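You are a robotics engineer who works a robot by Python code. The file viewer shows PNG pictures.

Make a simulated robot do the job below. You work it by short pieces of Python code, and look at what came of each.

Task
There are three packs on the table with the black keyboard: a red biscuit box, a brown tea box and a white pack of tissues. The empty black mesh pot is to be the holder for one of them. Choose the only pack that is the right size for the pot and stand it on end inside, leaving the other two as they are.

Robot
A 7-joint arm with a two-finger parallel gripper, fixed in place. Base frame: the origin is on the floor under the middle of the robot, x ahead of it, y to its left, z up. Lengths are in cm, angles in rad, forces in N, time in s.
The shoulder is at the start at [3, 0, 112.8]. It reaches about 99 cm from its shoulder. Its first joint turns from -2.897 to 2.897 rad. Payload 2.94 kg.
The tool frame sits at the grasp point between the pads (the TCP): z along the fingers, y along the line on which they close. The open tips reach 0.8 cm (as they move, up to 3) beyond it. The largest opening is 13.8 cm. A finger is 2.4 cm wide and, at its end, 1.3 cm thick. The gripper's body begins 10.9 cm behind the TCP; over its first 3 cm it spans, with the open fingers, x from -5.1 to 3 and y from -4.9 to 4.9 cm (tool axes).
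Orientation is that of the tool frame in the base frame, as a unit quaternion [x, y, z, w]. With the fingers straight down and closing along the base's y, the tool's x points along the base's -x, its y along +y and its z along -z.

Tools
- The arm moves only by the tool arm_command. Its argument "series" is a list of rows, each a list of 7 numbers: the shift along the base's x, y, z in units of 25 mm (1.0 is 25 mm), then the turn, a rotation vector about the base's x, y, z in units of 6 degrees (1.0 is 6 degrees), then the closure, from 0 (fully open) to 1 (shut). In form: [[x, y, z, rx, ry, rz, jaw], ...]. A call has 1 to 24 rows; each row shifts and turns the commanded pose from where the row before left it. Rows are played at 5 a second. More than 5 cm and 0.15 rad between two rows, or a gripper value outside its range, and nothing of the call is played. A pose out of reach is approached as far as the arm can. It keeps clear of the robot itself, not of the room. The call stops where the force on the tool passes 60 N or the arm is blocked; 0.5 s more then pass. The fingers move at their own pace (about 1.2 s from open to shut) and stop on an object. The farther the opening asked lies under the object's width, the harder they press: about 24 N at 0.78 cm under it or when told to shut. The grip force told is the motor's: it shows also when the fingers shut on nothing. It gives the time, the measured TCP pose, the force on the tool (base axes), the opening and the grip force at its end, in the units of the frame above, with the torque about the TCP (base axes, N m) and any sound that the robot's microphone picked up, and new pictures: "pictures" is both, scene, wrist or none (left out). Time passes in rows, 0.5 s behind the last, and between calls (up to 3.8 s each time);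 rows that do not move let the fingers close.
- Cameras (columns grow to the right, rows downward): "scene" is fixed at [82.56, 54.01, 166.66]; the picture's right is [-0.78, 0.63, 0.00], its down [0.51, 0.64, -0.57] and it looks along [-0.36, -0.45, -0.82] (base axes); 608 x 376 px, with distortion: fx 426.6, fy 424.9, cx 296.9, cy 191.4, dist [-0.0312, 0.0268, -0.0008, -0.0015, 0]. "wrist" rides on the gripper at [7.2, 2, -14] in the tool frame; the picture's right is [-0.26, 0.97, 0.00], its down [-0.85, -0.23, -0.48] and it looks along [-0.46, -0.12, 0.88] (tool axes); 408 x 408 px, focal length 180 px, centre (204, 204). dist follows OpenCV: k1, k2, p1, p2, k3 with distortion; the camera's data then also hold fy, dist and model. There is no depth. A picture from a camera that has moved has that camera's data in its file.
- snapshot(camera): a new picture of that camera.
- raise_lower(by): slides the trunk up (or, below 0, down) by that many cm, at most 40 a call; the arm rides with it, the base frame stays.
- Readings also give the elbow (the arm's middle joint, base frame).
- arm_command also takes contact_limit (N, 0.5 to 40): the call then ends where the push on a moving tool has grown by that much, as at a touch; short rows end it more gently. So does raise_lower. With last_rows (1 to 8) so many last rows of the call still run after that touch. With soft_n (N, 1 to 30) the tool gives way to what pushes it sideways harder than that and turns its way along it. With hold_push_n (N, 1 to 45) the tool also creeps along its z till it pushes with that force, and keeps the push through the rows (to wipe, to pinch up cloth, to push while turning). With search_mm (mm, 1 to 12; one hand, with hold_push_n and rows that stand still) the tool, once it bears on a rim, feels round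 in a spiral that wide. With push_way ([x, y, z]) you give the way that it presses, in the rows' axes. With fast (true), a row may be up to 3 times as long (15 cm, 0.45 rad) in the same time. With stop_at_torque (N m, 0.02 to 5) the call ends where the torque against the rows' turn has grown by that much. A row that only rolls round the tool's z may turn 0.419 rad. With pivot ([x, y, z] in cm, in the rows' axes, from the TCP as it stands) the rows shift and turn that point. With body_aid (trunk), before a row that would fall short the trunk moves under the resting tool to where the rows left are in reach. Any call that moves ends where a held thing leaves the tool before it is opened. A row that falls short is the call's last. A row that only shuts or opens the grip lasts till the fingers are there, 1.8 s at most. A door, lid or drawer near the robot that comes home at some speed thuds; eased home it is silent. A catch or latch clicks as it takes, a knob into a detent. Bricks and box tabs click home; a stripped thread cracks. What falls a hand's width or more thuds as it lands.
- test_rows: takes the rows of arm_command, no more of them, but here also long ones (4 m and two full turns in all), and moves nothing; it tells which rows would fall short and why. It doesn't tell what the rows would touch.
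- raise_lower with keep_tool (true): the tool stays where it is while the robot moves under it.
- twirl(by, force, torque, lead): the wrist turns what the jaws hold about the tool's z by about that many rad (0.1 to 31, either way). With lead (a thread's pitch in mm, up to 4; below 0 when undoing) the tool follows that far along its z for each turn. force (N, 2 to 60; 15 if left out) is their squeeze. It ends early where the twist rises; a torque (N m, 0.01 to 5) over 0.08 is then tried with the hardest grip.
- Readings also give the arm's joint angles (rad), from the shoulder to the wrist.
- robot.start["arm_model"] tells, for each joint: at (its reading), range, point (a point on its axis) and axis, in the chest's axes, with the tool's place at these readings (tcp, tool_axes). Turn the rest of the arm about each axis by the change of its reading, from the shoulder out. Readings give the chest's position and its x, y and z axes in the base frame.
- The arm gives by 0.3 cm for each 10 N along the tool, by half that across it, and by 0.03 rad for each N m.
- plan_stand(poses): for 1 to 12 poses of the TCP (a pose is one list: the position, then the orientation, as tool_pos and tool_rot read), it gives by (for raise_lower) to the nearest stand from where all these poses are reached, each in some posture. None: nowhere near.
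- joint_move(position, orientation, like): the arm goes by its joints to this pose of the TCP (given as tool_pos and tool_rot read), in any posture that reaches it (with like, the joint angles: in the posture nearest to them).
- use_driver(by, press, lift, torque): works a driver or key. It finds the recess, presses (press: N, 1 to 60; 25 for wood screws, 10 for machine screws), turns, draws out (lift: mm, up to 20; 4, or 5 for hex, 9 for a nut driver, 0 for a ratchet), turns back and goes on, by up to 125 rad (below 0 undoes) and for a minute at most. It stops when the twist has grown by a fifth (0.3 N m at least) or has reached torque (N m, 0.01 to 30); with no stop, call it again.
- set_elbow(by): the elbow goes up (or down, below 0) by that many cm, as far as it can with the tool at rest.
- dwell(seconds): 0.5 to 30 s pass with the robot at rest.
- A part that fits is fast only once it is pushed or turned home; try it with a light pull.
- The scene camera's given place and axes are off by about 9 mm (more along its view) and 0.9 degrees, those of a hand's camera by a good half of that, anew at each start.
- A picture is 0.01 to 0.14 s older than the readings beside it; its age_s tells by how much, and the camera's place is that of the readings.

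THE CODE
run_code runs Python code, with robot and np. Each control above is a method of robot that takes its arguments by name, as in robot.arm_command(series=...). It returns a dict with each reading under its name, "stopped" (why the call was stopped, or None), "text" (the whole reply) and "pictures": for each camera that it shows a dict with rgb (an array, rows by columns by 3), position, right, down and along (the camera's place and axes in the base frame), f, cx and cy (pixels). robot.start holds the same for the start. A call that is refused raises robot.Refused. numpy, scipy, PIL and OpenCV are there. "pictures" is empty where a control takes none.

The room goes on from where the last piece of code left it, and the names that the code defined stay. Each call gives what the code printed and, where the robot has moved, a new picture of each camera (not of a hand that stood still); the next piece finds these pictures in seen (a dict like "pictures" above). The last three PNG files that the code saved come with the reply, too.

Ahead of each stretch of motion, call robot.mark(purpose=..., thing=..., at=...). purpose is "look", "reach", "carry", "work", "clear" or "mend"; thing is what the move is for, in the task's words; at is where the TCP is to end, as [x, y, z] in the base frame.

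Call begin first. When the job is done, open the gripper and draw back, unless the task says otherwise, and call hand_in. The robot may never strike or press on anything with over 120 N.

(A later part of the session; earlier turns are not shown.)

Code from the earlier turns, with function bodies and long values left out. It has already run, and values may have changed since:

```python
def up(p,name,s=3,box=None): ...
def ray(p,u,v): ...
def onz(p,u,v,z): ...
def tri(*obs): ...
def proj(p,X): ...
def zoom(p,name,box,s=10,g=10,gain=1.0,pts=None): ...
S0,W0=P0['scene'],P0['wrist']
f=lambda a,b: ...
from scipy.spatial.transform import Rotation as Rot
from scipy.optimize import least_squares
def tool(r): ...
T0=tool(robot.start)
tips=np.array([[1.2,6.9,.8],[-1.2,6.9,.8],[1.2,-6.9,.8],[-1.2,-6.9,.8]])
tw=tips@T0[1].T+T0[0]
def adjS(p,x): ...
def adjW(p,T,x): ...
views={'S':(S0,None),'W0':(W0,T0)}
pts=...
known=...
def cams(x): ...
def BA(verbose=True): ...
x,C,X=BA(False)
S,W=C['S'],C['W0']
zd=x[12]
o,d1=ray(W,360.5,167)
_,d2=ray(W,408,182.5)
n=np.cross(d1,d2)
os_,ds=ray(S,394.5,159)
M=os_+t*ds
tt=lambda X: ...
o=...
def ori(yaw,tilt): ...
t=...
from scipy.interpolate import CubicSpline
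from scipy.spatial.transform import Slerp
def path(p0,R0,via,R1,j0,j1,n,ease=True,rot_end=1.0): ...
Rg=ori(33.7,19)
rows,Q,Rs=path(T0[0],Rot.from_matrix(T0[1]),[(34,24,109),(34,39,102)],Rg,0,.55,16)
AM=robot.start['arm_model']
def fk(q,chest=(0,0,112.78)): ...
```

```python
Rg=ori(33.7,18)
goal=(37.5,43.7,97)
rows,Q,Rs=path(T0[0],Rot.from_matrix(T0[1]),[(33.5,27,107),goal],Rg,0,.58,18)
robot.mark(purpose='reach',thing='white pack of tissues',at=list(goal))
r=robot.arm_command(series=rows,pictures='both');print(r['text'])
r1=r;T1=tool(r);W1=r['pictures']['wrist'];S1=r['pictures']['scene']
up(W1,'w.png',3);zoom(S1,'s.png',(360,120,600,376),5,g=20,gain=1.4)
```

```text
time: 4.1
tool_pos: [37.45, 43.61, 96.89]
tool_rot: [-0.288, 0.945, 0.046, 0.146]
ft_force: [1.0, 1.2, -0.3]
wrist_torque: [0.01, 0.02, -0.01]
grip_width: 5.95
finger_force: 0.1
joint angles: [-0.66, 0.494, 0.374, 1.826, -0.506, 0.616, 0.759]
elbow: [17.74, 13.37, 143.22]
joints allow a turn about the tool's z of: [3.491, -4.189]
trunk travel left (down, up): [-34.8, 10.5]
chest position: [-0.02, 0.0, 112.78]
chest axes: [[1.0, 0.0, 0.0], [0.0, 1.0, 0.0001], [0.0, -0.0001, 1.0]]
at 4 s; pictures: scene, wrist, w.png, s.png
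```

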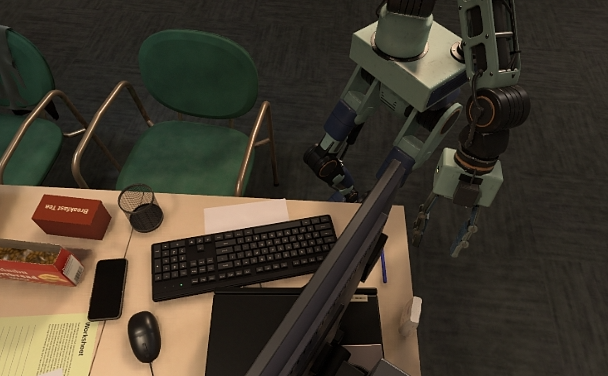

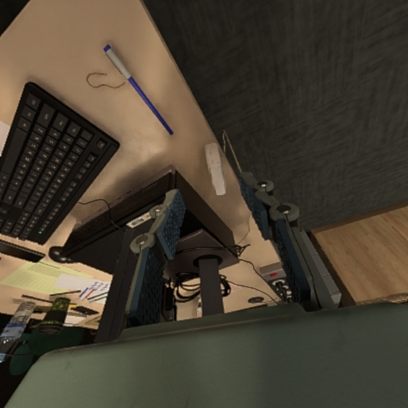

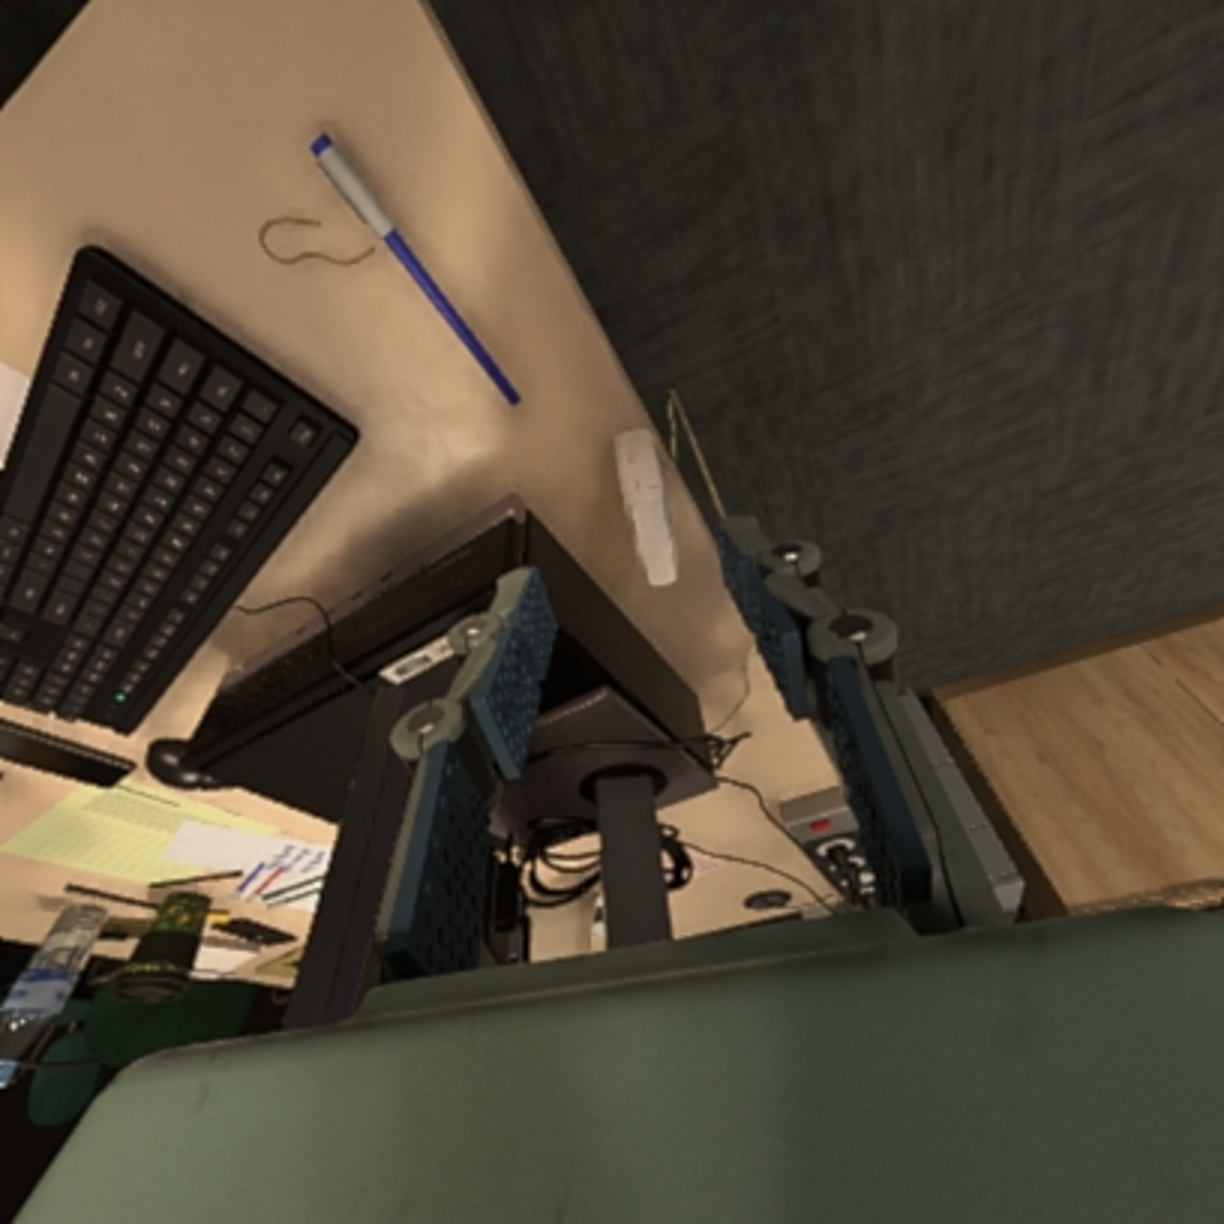

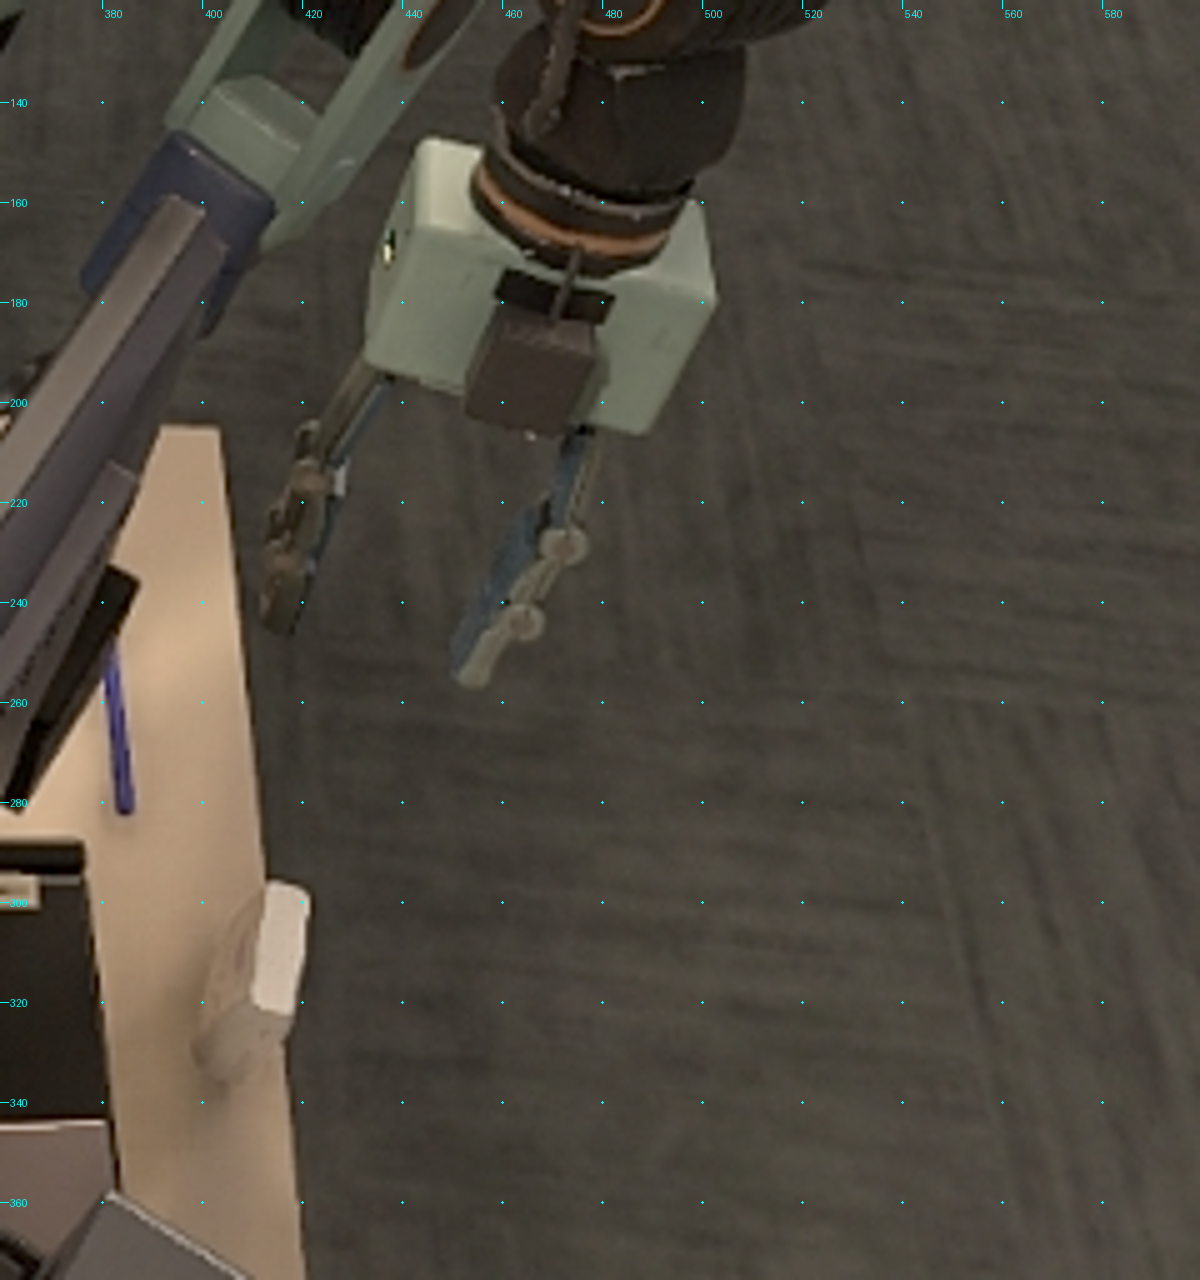

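```python
views['W1']=(W1,T1);C=cams(x)
top=np.array([[43.31,46.55,82.45],[42.39,48.12,82.45],[46.99,51.13,83.06],[47.92,49.69,82.93],[43.2,46.34,74.4],[41.84,47.92,74.4]])
zoom(W1,'a.png',(155,120,285,250),9,gain=1.3,pts=proj(C['W1'],np.r_[top,[X['pen'],X['label'],X['label2']]]))
zoom(W1,'b.png',(0,30,190,280),5,gain=1.5,pts=proj(C['W1'],[X['kb1'],X['pc']]))
zoom(W0,'c.png',(240,75,345,165),10,gain=1.3)
```

```text
at 4 s; pictures: a.png, b.png, c.png
```

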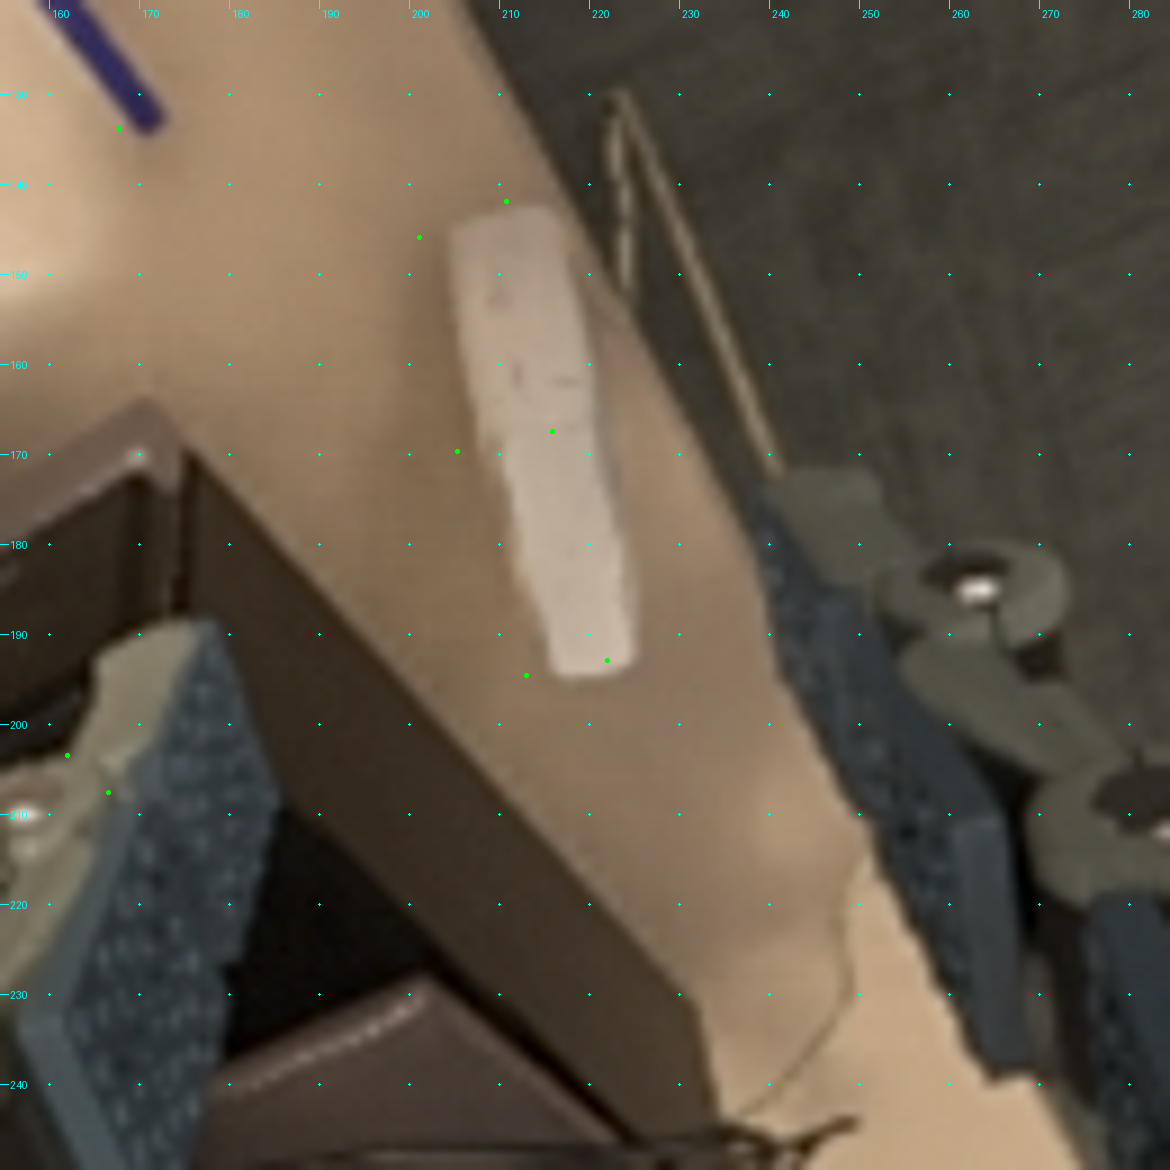

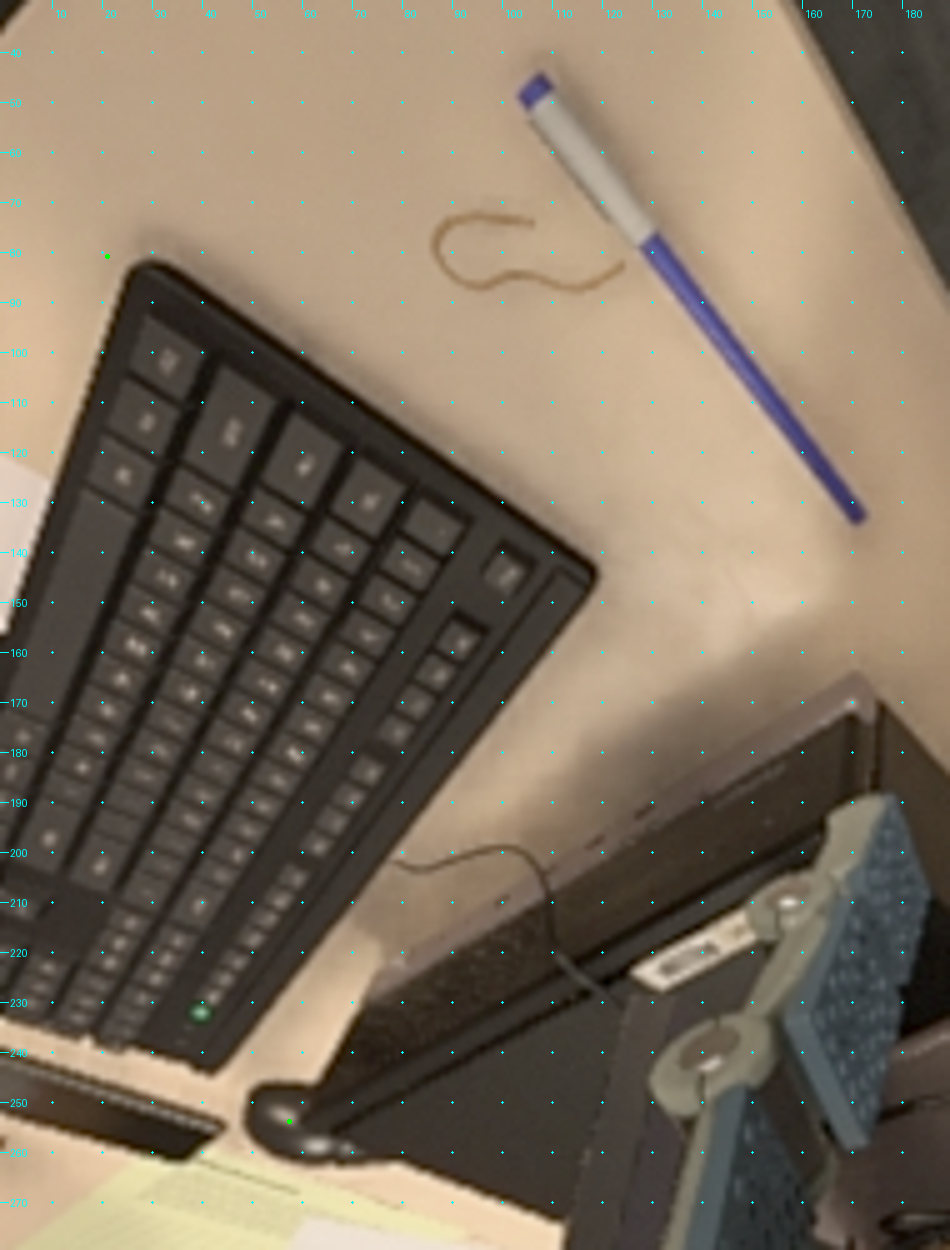

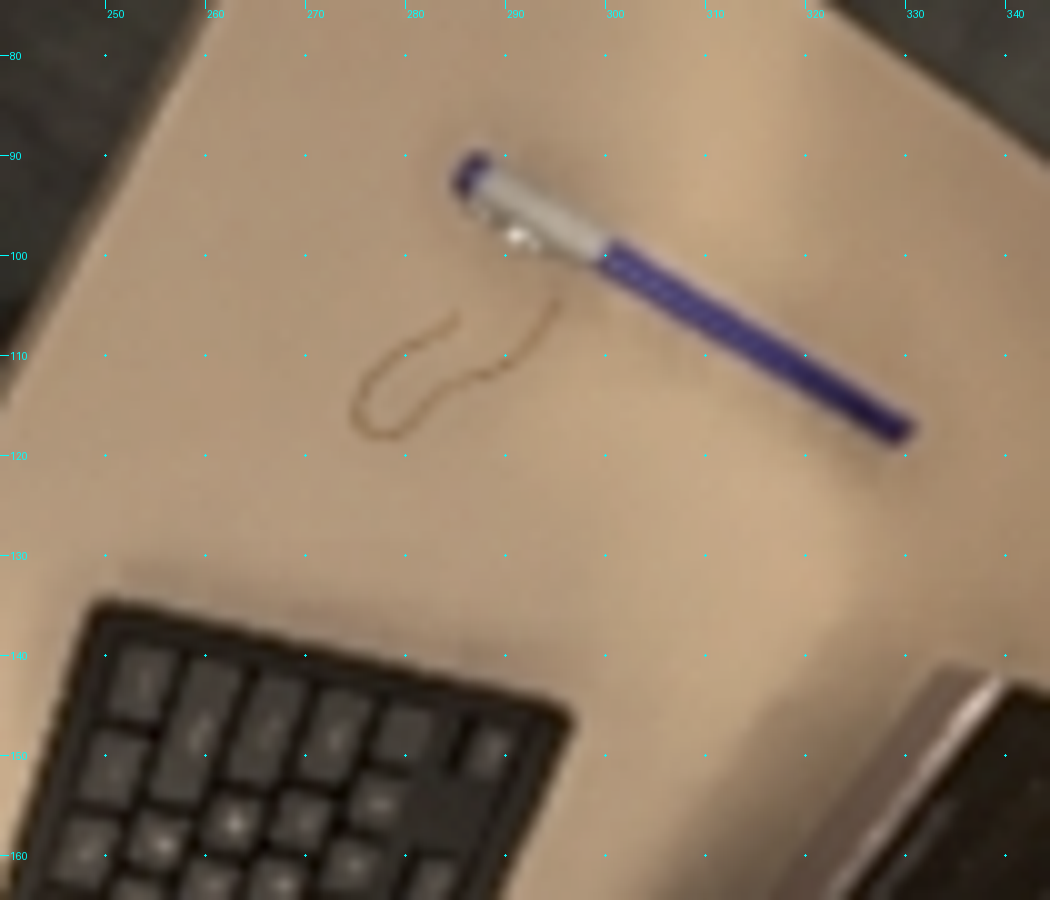

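```python
pts['pen'][0]['W1']=(171.6,133.8)
pts['kb1'][0]['W1']=(27,81.5)
pts.update({
'pen2':({'W0':(299.8,99.7),'W1':(129.3,77.4)},0.7),
'pen3':({'W0':(286.3,91.6),'W1':(106.4,47.6)},0.7),
'str1':({'W0':(285.3,106),'W1':(106.3,74)},0.1),
'str2':({'W0':(295.3,104.3),'W1':(124.4,82.2)},0.1),
'esc':({'W0':(288.5,149.5),'W1':(101,144.3)},None),
'ctrl':({'W0':(253.7,142.7),'W1':(32.8,101),'S':(324.2,219)},None),
'led':({'S':(180.8,284.2),'W1':(39.6,232)},None),
't1':({'S':(413,295.5),'W0':(384,115),'W1':(210,169)},None),
't2':({'S':(421.8,298.5),'W0':(392.5,108.5),'W1':(220.5,167)},None),
't3':({'S':(418,323),'W0':(405.5,126.5),'W1':(225.2,193.6)},None),
't4':({'S':(409.3,320.5),'W0':(397,132.5),'W1':(216,194.8)},None),
'b1':({'W0':(356.3,113.5),'W1':(204.3,145)},0),
'b2':({'W0':(363.5,106),'W1':(215.5,142)},0),
'stand':({'S':(380.8,343.8),'W1':(202.3,229.5)},None),
})
x,C,X=BA();S=C['S'];zd=x[12]
def intool(p,T,uv,ax,val):
    o,d=ray(p,*uv);o=(o-T[0])@T[1];d=d@T[1];return (o+d*(val-o[ax])/d[ax]).round(2)
for uv,xx in [((178.5,188.3),1.2),((185.8,208.5),-1.2),((237.5,174),1.2),((240.5,191),-1.2)]: print(intool(C['W1'],T1,uv,0,xx))
for uv,xx in [((263,183),1.35),((156,208.3),1.35)]: print('kn',intool(C['W1'],T1,uv,0,xx))
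for uv,xx in [((450,255),-1.2),((418.5,246.5),-1.2),((464.5,244),-1.35),((415.5,231.5),-1.35)]: print('S',intool(S,T1,uv,0,xx))
print(fk(r['joint angles']).round(1))
```

```text
cost 11.21455738897232 S [1.38 0.09 0.02] [0.14 1.66 0.53] W [-0.32  0.2  -0.11] [ 0.23 -0.6  -0.04] desk 73.76 0.22
corner [23.13 28.09 73.76] [0.18 0.15 0.26] [[0.0, -0.0], [-0.0, 0.0]]
pen [42.38 40.22 74.31] [0.19 0.15 0.25] [[-0.1, 0.1], [-0.1, 0.1], [0.1, -0.2]]
pap1 [46.01  7.29 73.76] [0.24 0.19 0.26] [[0.0, 0.0], [-0.0, 0.0]]
pap2 [64.35 -2.98 73.75] [0.3  0.24 0.26] [[0.0, -0.0], [-0.0, 0.0]]
potb [77.22 -9.38 74.06] [0.35 0.28 0.26] [[0.0, 0.1], [-0.1, 0.0]]
pott [77.18 -9.38 82.99] [0.33 0.28 0.33] [[0.0, 0.0], [-0.1, 0.1]]
tea1 [ 83.9  -14.99  81.79] [0.36 0.32 0.35] [[0.0, 0.0], [-0.0, 0.0]]
tea2 [ 88.67 -10.6   81.3 ] [0.37 0.32 0.35] [[0.0, 0.0], [-0.0, 0.0]]
tea3 [ 98.55 -20.64  81.26] [0.43 0.38 0.38] [[0.0, 0.0], [-0.0, 0.0]]
tea4 [ 93.8  -25.28  81.39] [0.43 0.4  0.39] [[0.1, 0.1], [-0.2, 0.1]]
tea5 [ 84.03 -15.25  73.78] [0.39 0.32 0.26] [[-0.2, -0.1], [0.2, -0.5]]
tea6 [ 88.63 -10.7   73.74] [0.39 0.31 0.26] [[-0.0, -0.1], [0.2, 0.0]]
label [52.22 42.46 83.9 ] [0.2  0.18 0.27] [[0.1, -0.0], [-0.1, 0.1]]
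label2 [51.4  41.47 83.83] [0.2  0.18 0.27] [[0.1, -0.0], [-0.0, 0.0]]
pc [74.72 20.79 83.42] [0.27 0.22 0.31] [[0.2, 0.1], [-0.2, 0.3]]
kb1 [40.7  18.64 74.93] [0.19 0.17 0.28] [[-0.2, 0.1], [0.4, 0.2], [-0.0, -0.2]]
pen2 [35.73 32.3  74.46] [0.17 0.13 0.25] [[-0.3, -0.5], [-0.0, 0.2]]
pen3 [33.17 29.17 74.43] [0.15 0.12 0.25] [[0.1, -0.0], [-0.1, 0.0]]
str1 [36.46 28.96 73.87] [0.17 0.13 0.25] [[0.1, 0.3], [0.0, -0.1]]
str2 [36.72 31.52 73.85] [0.17 0.13 0.25] [[0.1, 0.2], [-0.0, -0.1]]
esc [47.36 28.43 75.93] [0.22 0.15 0.31] [[0.1, 0.1], [-0.0, -0.1]]
ctrl [42.97 19.26 75.83] [0.19 0.15 0.26] [[-0.1, -0.1], [0.1, 0.1], [-0.1, -0.3]]
led [79.4  11.99 75.25] [0.31 0.25 0.29] [[-0.1, -0.1], [0.1, -0.0]]
t1 [43.19 47.36 81.98] [0.19 0.17 0.24] [[0.1, 0.2], [-0.0, -0.4], [-0.4, 0.2]]
t2 [42.26 48.94 82.01] [0.18 0.17 0.24] [[0.0, 0.2], [0.1, -0.4], [-0.5, 0.1]]
t3 [47.   51.93 82.82] [0.2  0.17 0.23] [[0.0, -0.1], [0.1, 0.3], [0.1, -0.2]]
t4 [47.93 50.46 82.64] [0.2  0.17 0.23] [[-0.1, -0.1], [-0.1, 0.2], [0.3, -0.0]]
b1 [43.03 47.1  73.78] [0.21 0.19 0.26] [[-0.4, -0.3], [0.2, 0.3]]
b2 [41.75 48.96 73.71] [0.2  0.2  0.27] [[0.3, -0.1], [-0.4, 0.0]]
stand [56.33 50.31 84.81] [0.23 0.18 0.23] [[0.1, 0.0], [-0.1, 0.0]]
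[ 1.2  -2.92  2.36]
[-1.2  -2.93  2.38]
[1.2  2.98 2.16]
[-1.2   3.07  3.37]
kn [ 1.35  4.35 -1.42]
kn [ 1.35 -4.35 -1.26]
S [-1.2   3.2   3.17]
S [-1.2  -2.81  3.2 ]
S [-1.35  4.63 -0.55]
S [-1.35 -4.38 -0.4 ]
[[  3.    0.   98.8]
 [  3.    0.  112.8]
 [  7.    3.1 122.3]
 [ 17.9  13.2 143. ]
 [ 23.1  22.6 138.2]
 [ 30.6  39.  122.8]
 [ 32.3  40.2 116.1]
 [ 37.4  43.7  96.9]]
at 4 s; pictures: none, as the robot has not moved
```

```python
cmdp=np.array(goal,float);cmdR=Rg
Rg=ori(32.8,18);goal=(44.93,49.58,83.1)
rows,Q,Rs=path(cmdp,cmdR,[(42.6,48.1,89),goal],Rg,.58,.68,10)
robot.mark(purpose='reach',thing='white pack of tissues',at=list(goal))
r=robot.arm_command(series=rows,pictures='both');print(r['text'])
cmdp=np.array(goal,float);cmdR=Rg
T2=tool(r);W2=r['pictures']['wrist'];S2=r['pictures']['scene']
views['W2']=(W2,T2);C=cams(x)
zoom(W2,'w.png',(140,110,300,280),7,gain=1.3,pts=proj(C['W2'],[X[k] for k in('t1','t2','t3','t4','b1','b2')]));zoom(S2,'s.png',(360,200,520,376),6,g=20,gain=1.4)
```

```text
time: 6.5
tool_pos: [44.95, 49.62, 83.05]
tool_rot: [-0.279, 0.948, 0.046, 0.148]
ft_force: [0.0, -0.9, 0.6]
wrist_torque: [-0.03, 0.02, 0.04]
grip_width: 4.36
finger_force: 0.0
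joint angles: [-0.747, 0.929, 0.248, 1.475, -0.595, 0.522, 0.784]
elbow: [25.0, 21.62, 131.55]
joints allow a turn about the tool's z of: [3.316, -4.189]
trunk travel left (down, up): [-34.8, 10.5]
chest position: [-0.02, 0.01, 112.79]
chest axes: [[1.0, 0.0, 0.0], [0.0, 1.0, -0.0001], [0.0, 0.0001, 1.0]]
at 6 s; pictures: scene, wrist, w.png, s.png
```

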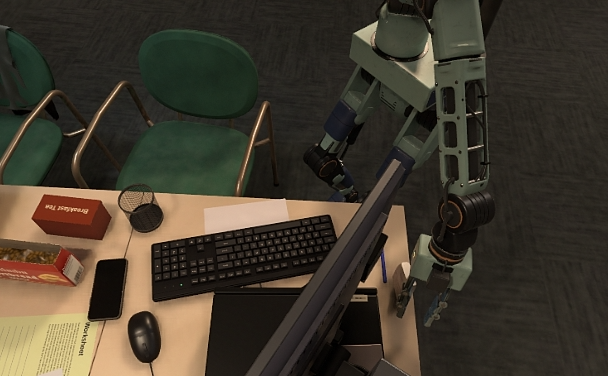

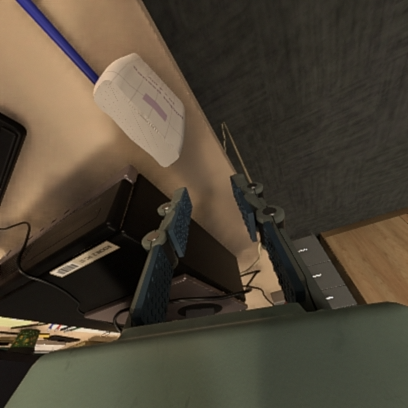

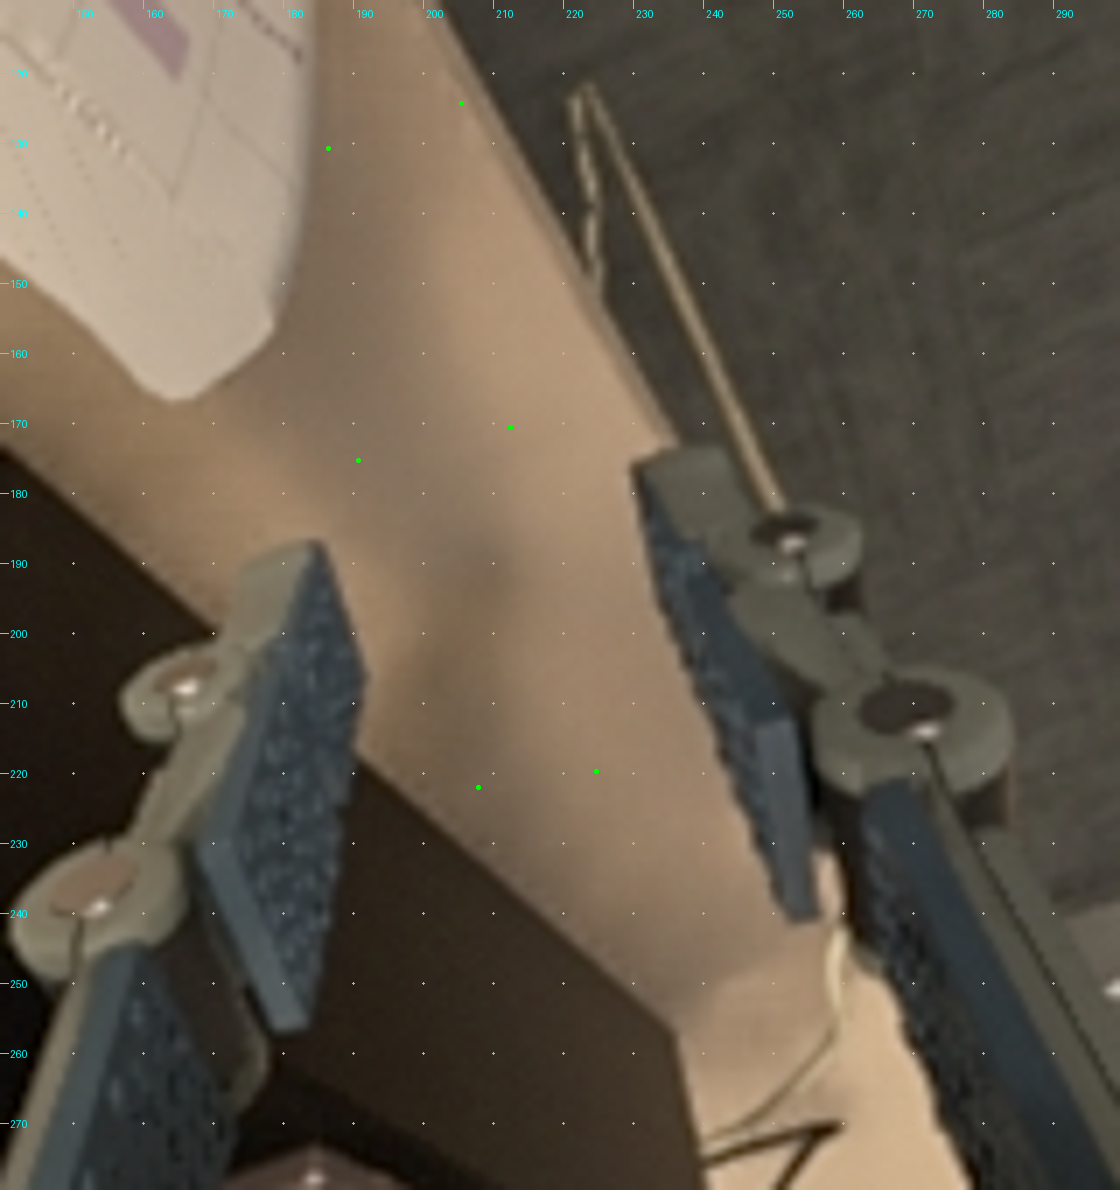

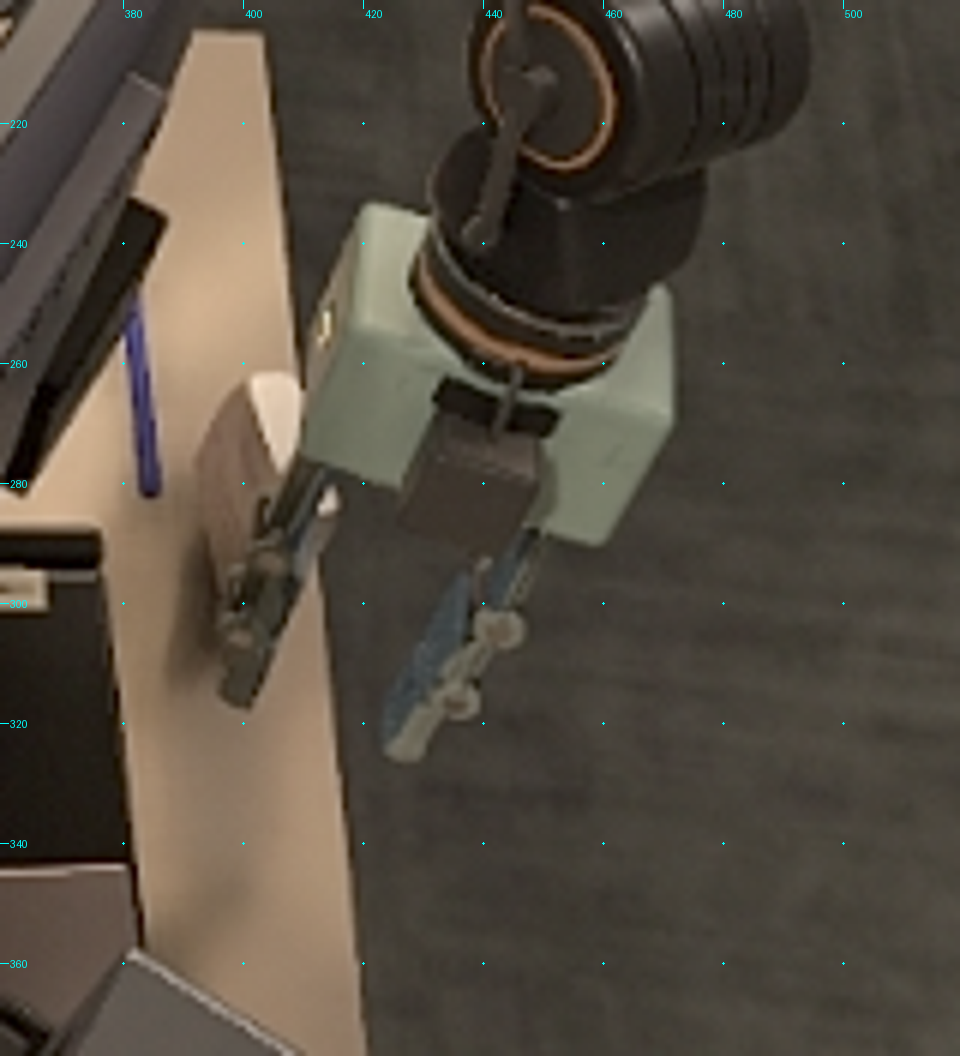

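```python
W2b=robot.snapshot(camera='wrist')['pictures']['wrist'];S2b=robot.snapshot(camera='scene')['pictures']['scene']
print(np.abs(W2b['rgb'].astype(float)-W2['rgb'])[40:180,80:200].mean())
zoom(W2b,'w.png',(70,35,210,185),8,gain=1.2);zoom(S2b,'s.png',(370,245,440,325),13,gain=1.4); up(W2b,'c.png',3)
```

```text
7.443611111111111
at 6 s; pictures: w.png, s.png, c.png
```

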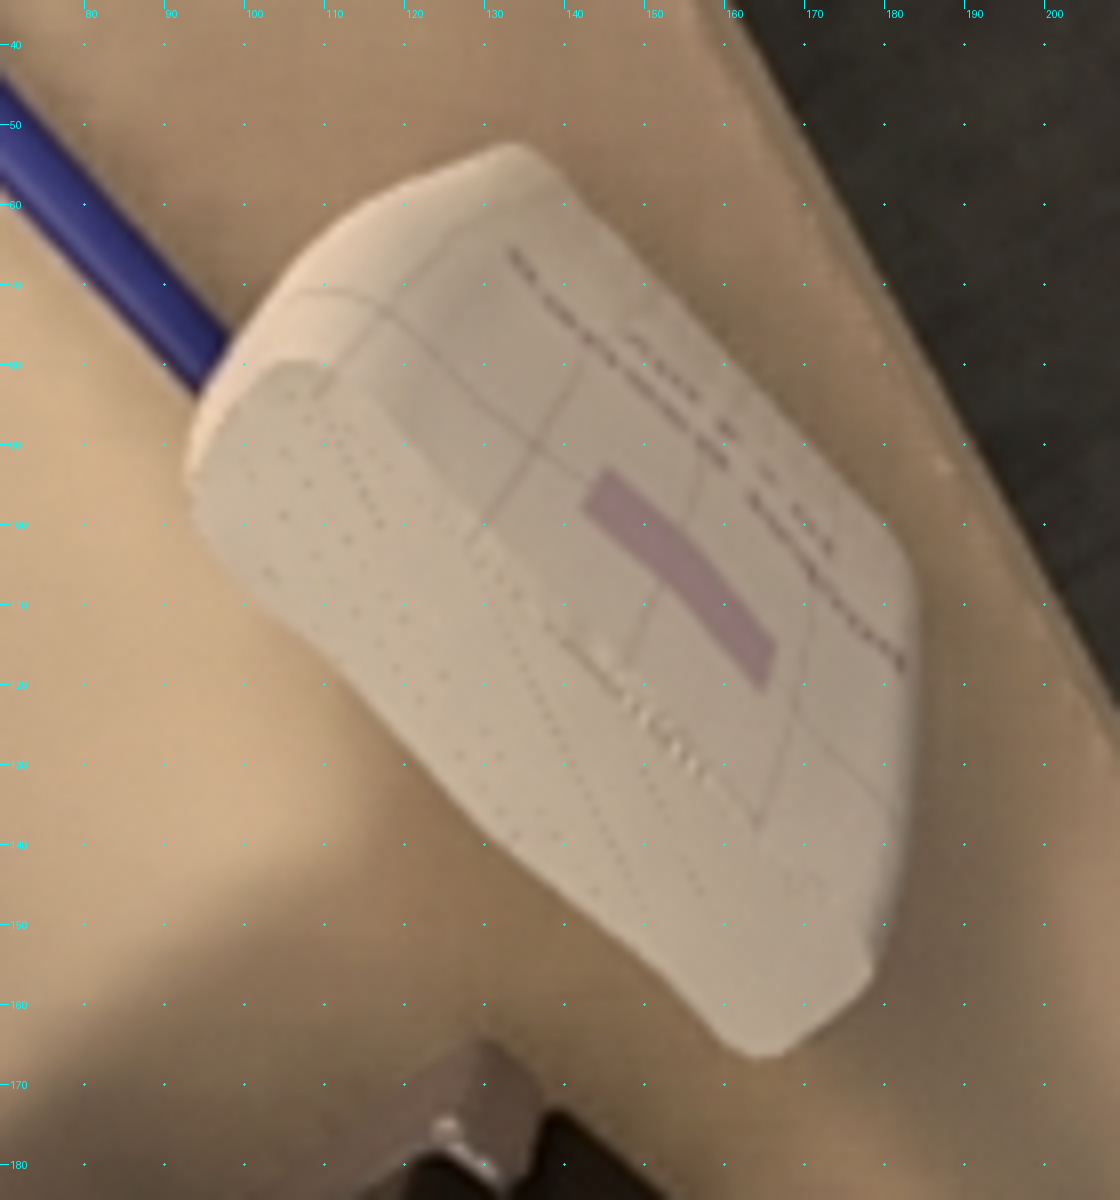

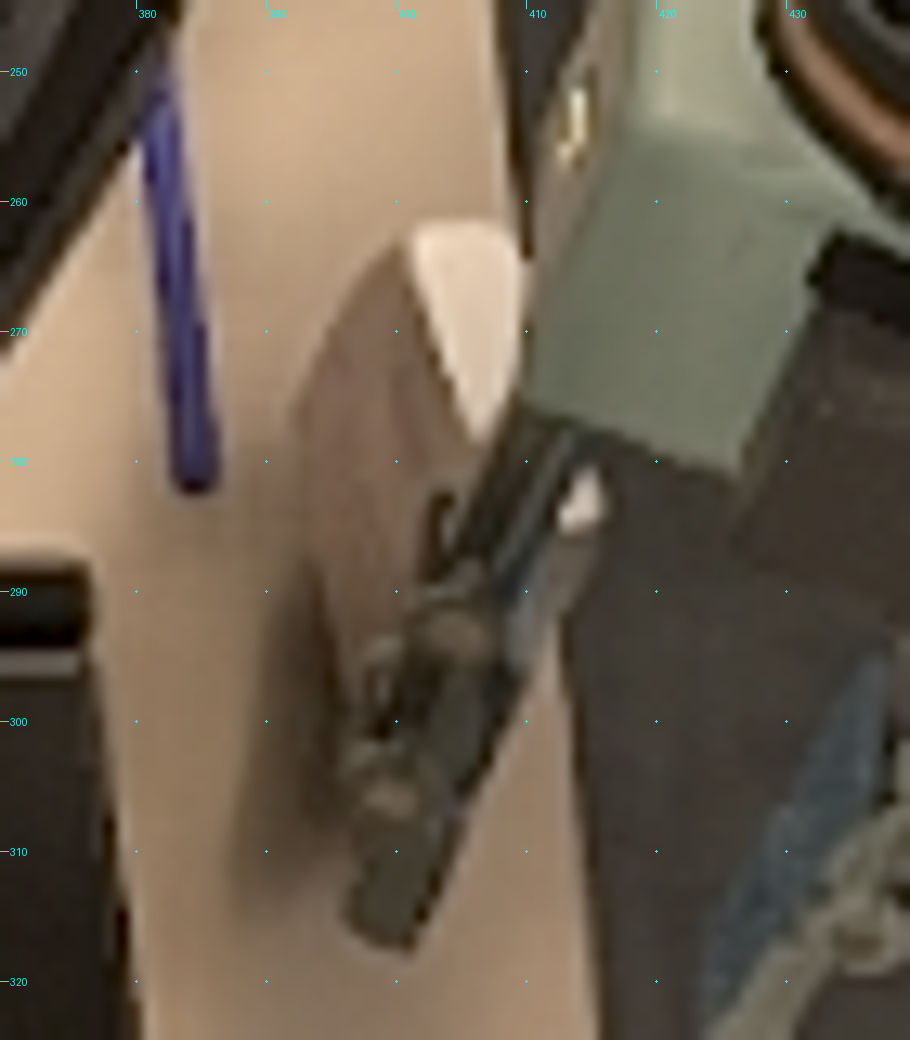

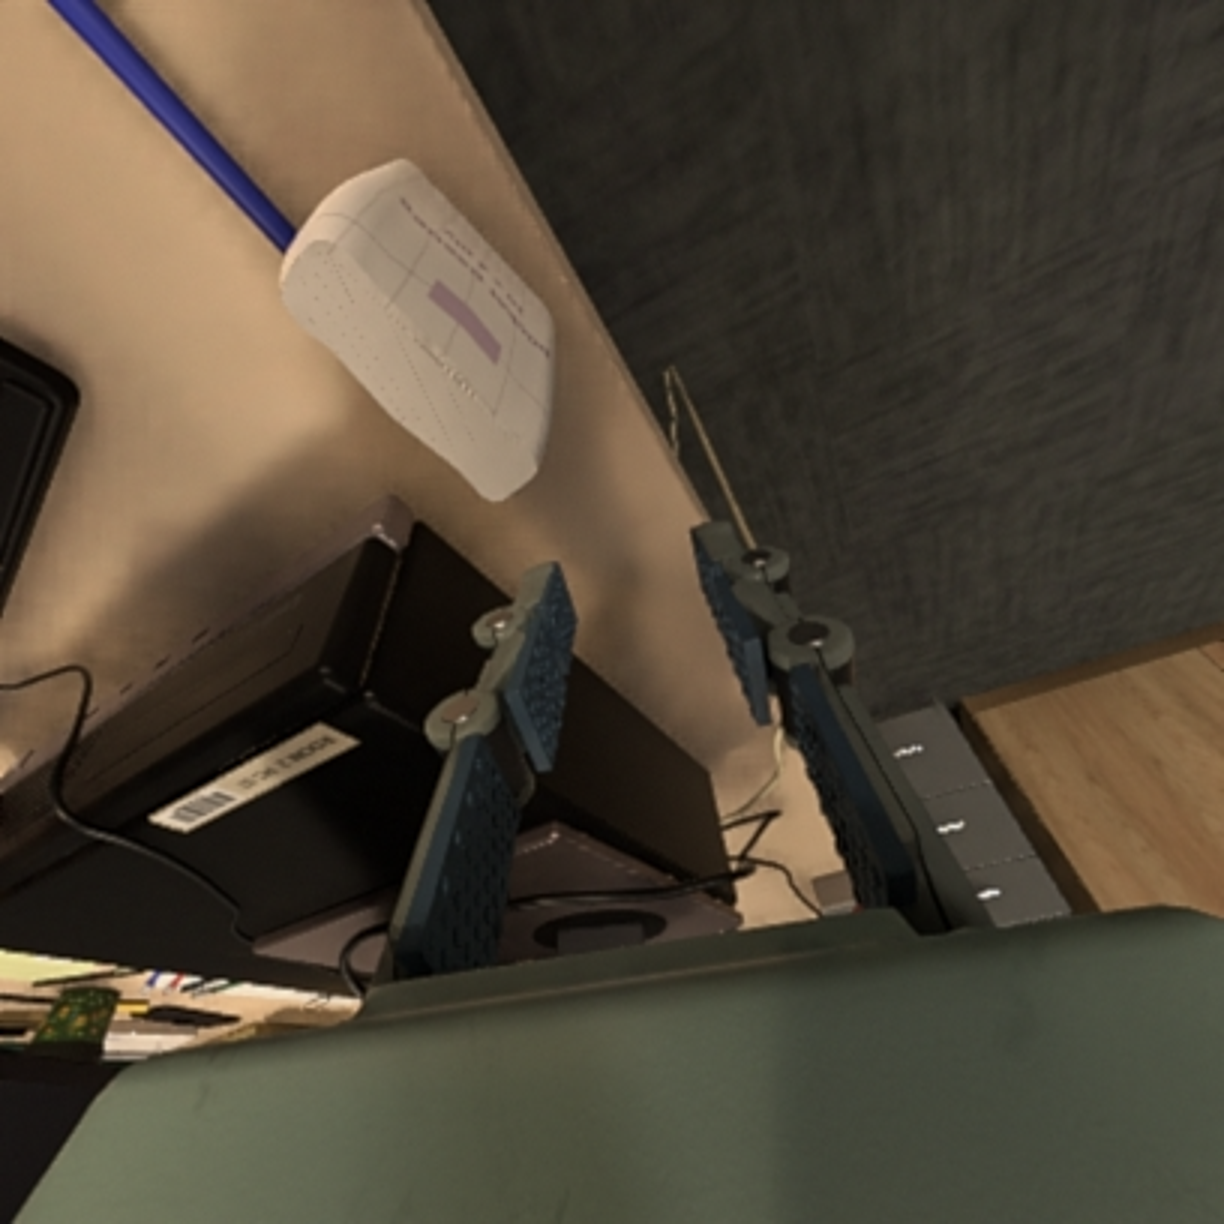

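```python
pts['label'][0]['W2']=(120,246.7);pts['label2'][0]['W2']=(106.5,240.3);pts['stand'][0]['W2']=(184.5,274.5)
x,C,X=BA(False);S=C['S'];zd=x[12];W=C['W2']
print([X[k].round(2) for k in('t1','t2','t3','t4','potb','pott')])
print(tri((S,401,261.8),(W,92,98)),tri((S,409.5,262),(W,108,78)),tri((S,416.5,285),(W,179.5,156)))
N=np.array([onz(W,92,98,X['t1'][2]),onz(W,109,78,X['t2'][2]),onz(W,179.5,156,X['t3'][2]),onz(W,164,168,X['t4'][2])])
print(N.round(2),N.mean(0));d=N[2]+N[3]-N[0]-N[1];print(np.degrees(np.arctan2(d[1],d[0])),np.linalg.norm(d)/2)
a,b=onz(W,135,52,zd),onz(W,184,105,zd);print(a,b,np.degrees(np.arctan2(*(b-a)[[1,0]])))
a,b=onz(W,101,109,82),onz(W,160,164,82.6);print(a,b,np.degrees(np.arctan2(*(b-a)[[1,0]])))
a,b=onz(S,401,262.5,82),onz(S,406,278,82.4);print(a,b,np.degrees(np.arctan2(*(b-a)[[1,0]])))
```

```text
cost 14.9092430367849 S [ 1.47  0.21 -0.18] [0.26 1.26 0.38] W [-0.24  0.44  0.01] [ 0.17 -0.55 -0.07] desk 73.76 0.22
[array([43.12, 47.26, 81.98]), array([42.2 , 48.85, 82.01]), array([46.93, 51.82, 82.8 ]), array([47.85, 50.35, 82.62]), array([76.92, -9.44, 74.06]), array([76.9 , -9.44, 82.96])]
(array([39.39, 40.3 , 81.84]), [0.02, 0.02]) (array([38.04, 41.4 , 82.04]), [0.11, 0.11]) (array([41.21, 46.08, 82.77]), [0.09, 0.09])
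[[39.34 40.37 81.98]
 [38.02 41.33 82.01]
 [41.21 45.99 82.8 ]
 [42.6  45.12 82.62]] [40.29235725 43.20300737 82.35342934]
55.59529197295398 5.750644349523452
[37.65371123 41.20839207 73.76498787] [40.46751515 46.18973069 73.76498787] 60.53924011974569
[39.8184707  40.82630294 82.        ] [42.34531271 44.78767298 82.6       ] 57.46738853924869
[39.59227022 40.42380118 82.        ] [41.58589479 43.65028005 82.4       ] 58.288295916634794
at 6 s; pictures: none, as the robot has not moved
```

```python
Rg=ori(56.8,18);goal=(40.17,43.04,83.1)
rows,Q,Rs=path(cmdp,cmdR,[(42.45,46.45,83.6),goal],Rg,.68,.68,9,rot_end=.55)
for rw,j in zip(rows,[.6,.55,.55,.55,.55,.57,.6,.63,.66]): rw[6]=j
print(np.abs(np.array(rows))[:,3:6].max())
robot.mark(purpose='mend',thing='white pack of tissues',at=list(goal))
r=robot.arm_command(series=rows,pictures='both');print(r['text'])
cmdp=np.array(goal,float);cmdR=Rg
T3=tool(r);W3=r['pictures']['wrist'];S3=r['pictures']['scene']
views['W3']=(W3,T3);C=cams(x)
zoom(W3,'w.png',(140,100,300,270),7,gain=1.3,pts=proj(C['W3'],N));zoom(S3,'s.png',(340,170,500,346),6,g=20,gain=1.4)
```

```text
1.0542
time: 8.7
tool_pos: [40.04, 42.96, 83.08]
tool_rot: [-0.47, 0.869, 0.075, 0.138]
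ft_force: [0.0, -0.1, -0.2]
wrist_torque: [0.01, -0.02, 0.02]
grip_width: 4.68
finger_force: 0.0
joint angles: [-0.539, 0.791, 0.38, 1.831, -0.698, 0.311, 0.419]
elbow: [26.34, 15.35, 135.84]
joints allow a turn about the tool's z of: [4.189, -3.84]
trunk travel left (down, up): [-34.8, 10.5]
chest position: [-0.02, 0.01, 112.78]
chest axes: [[1.0, 0.0, 0.0], [0.0, 1.0, 0.0], [0.0, 0.0, 1.0]]
at 9 s; pictures: scene, wrist, w.png, s.png
```

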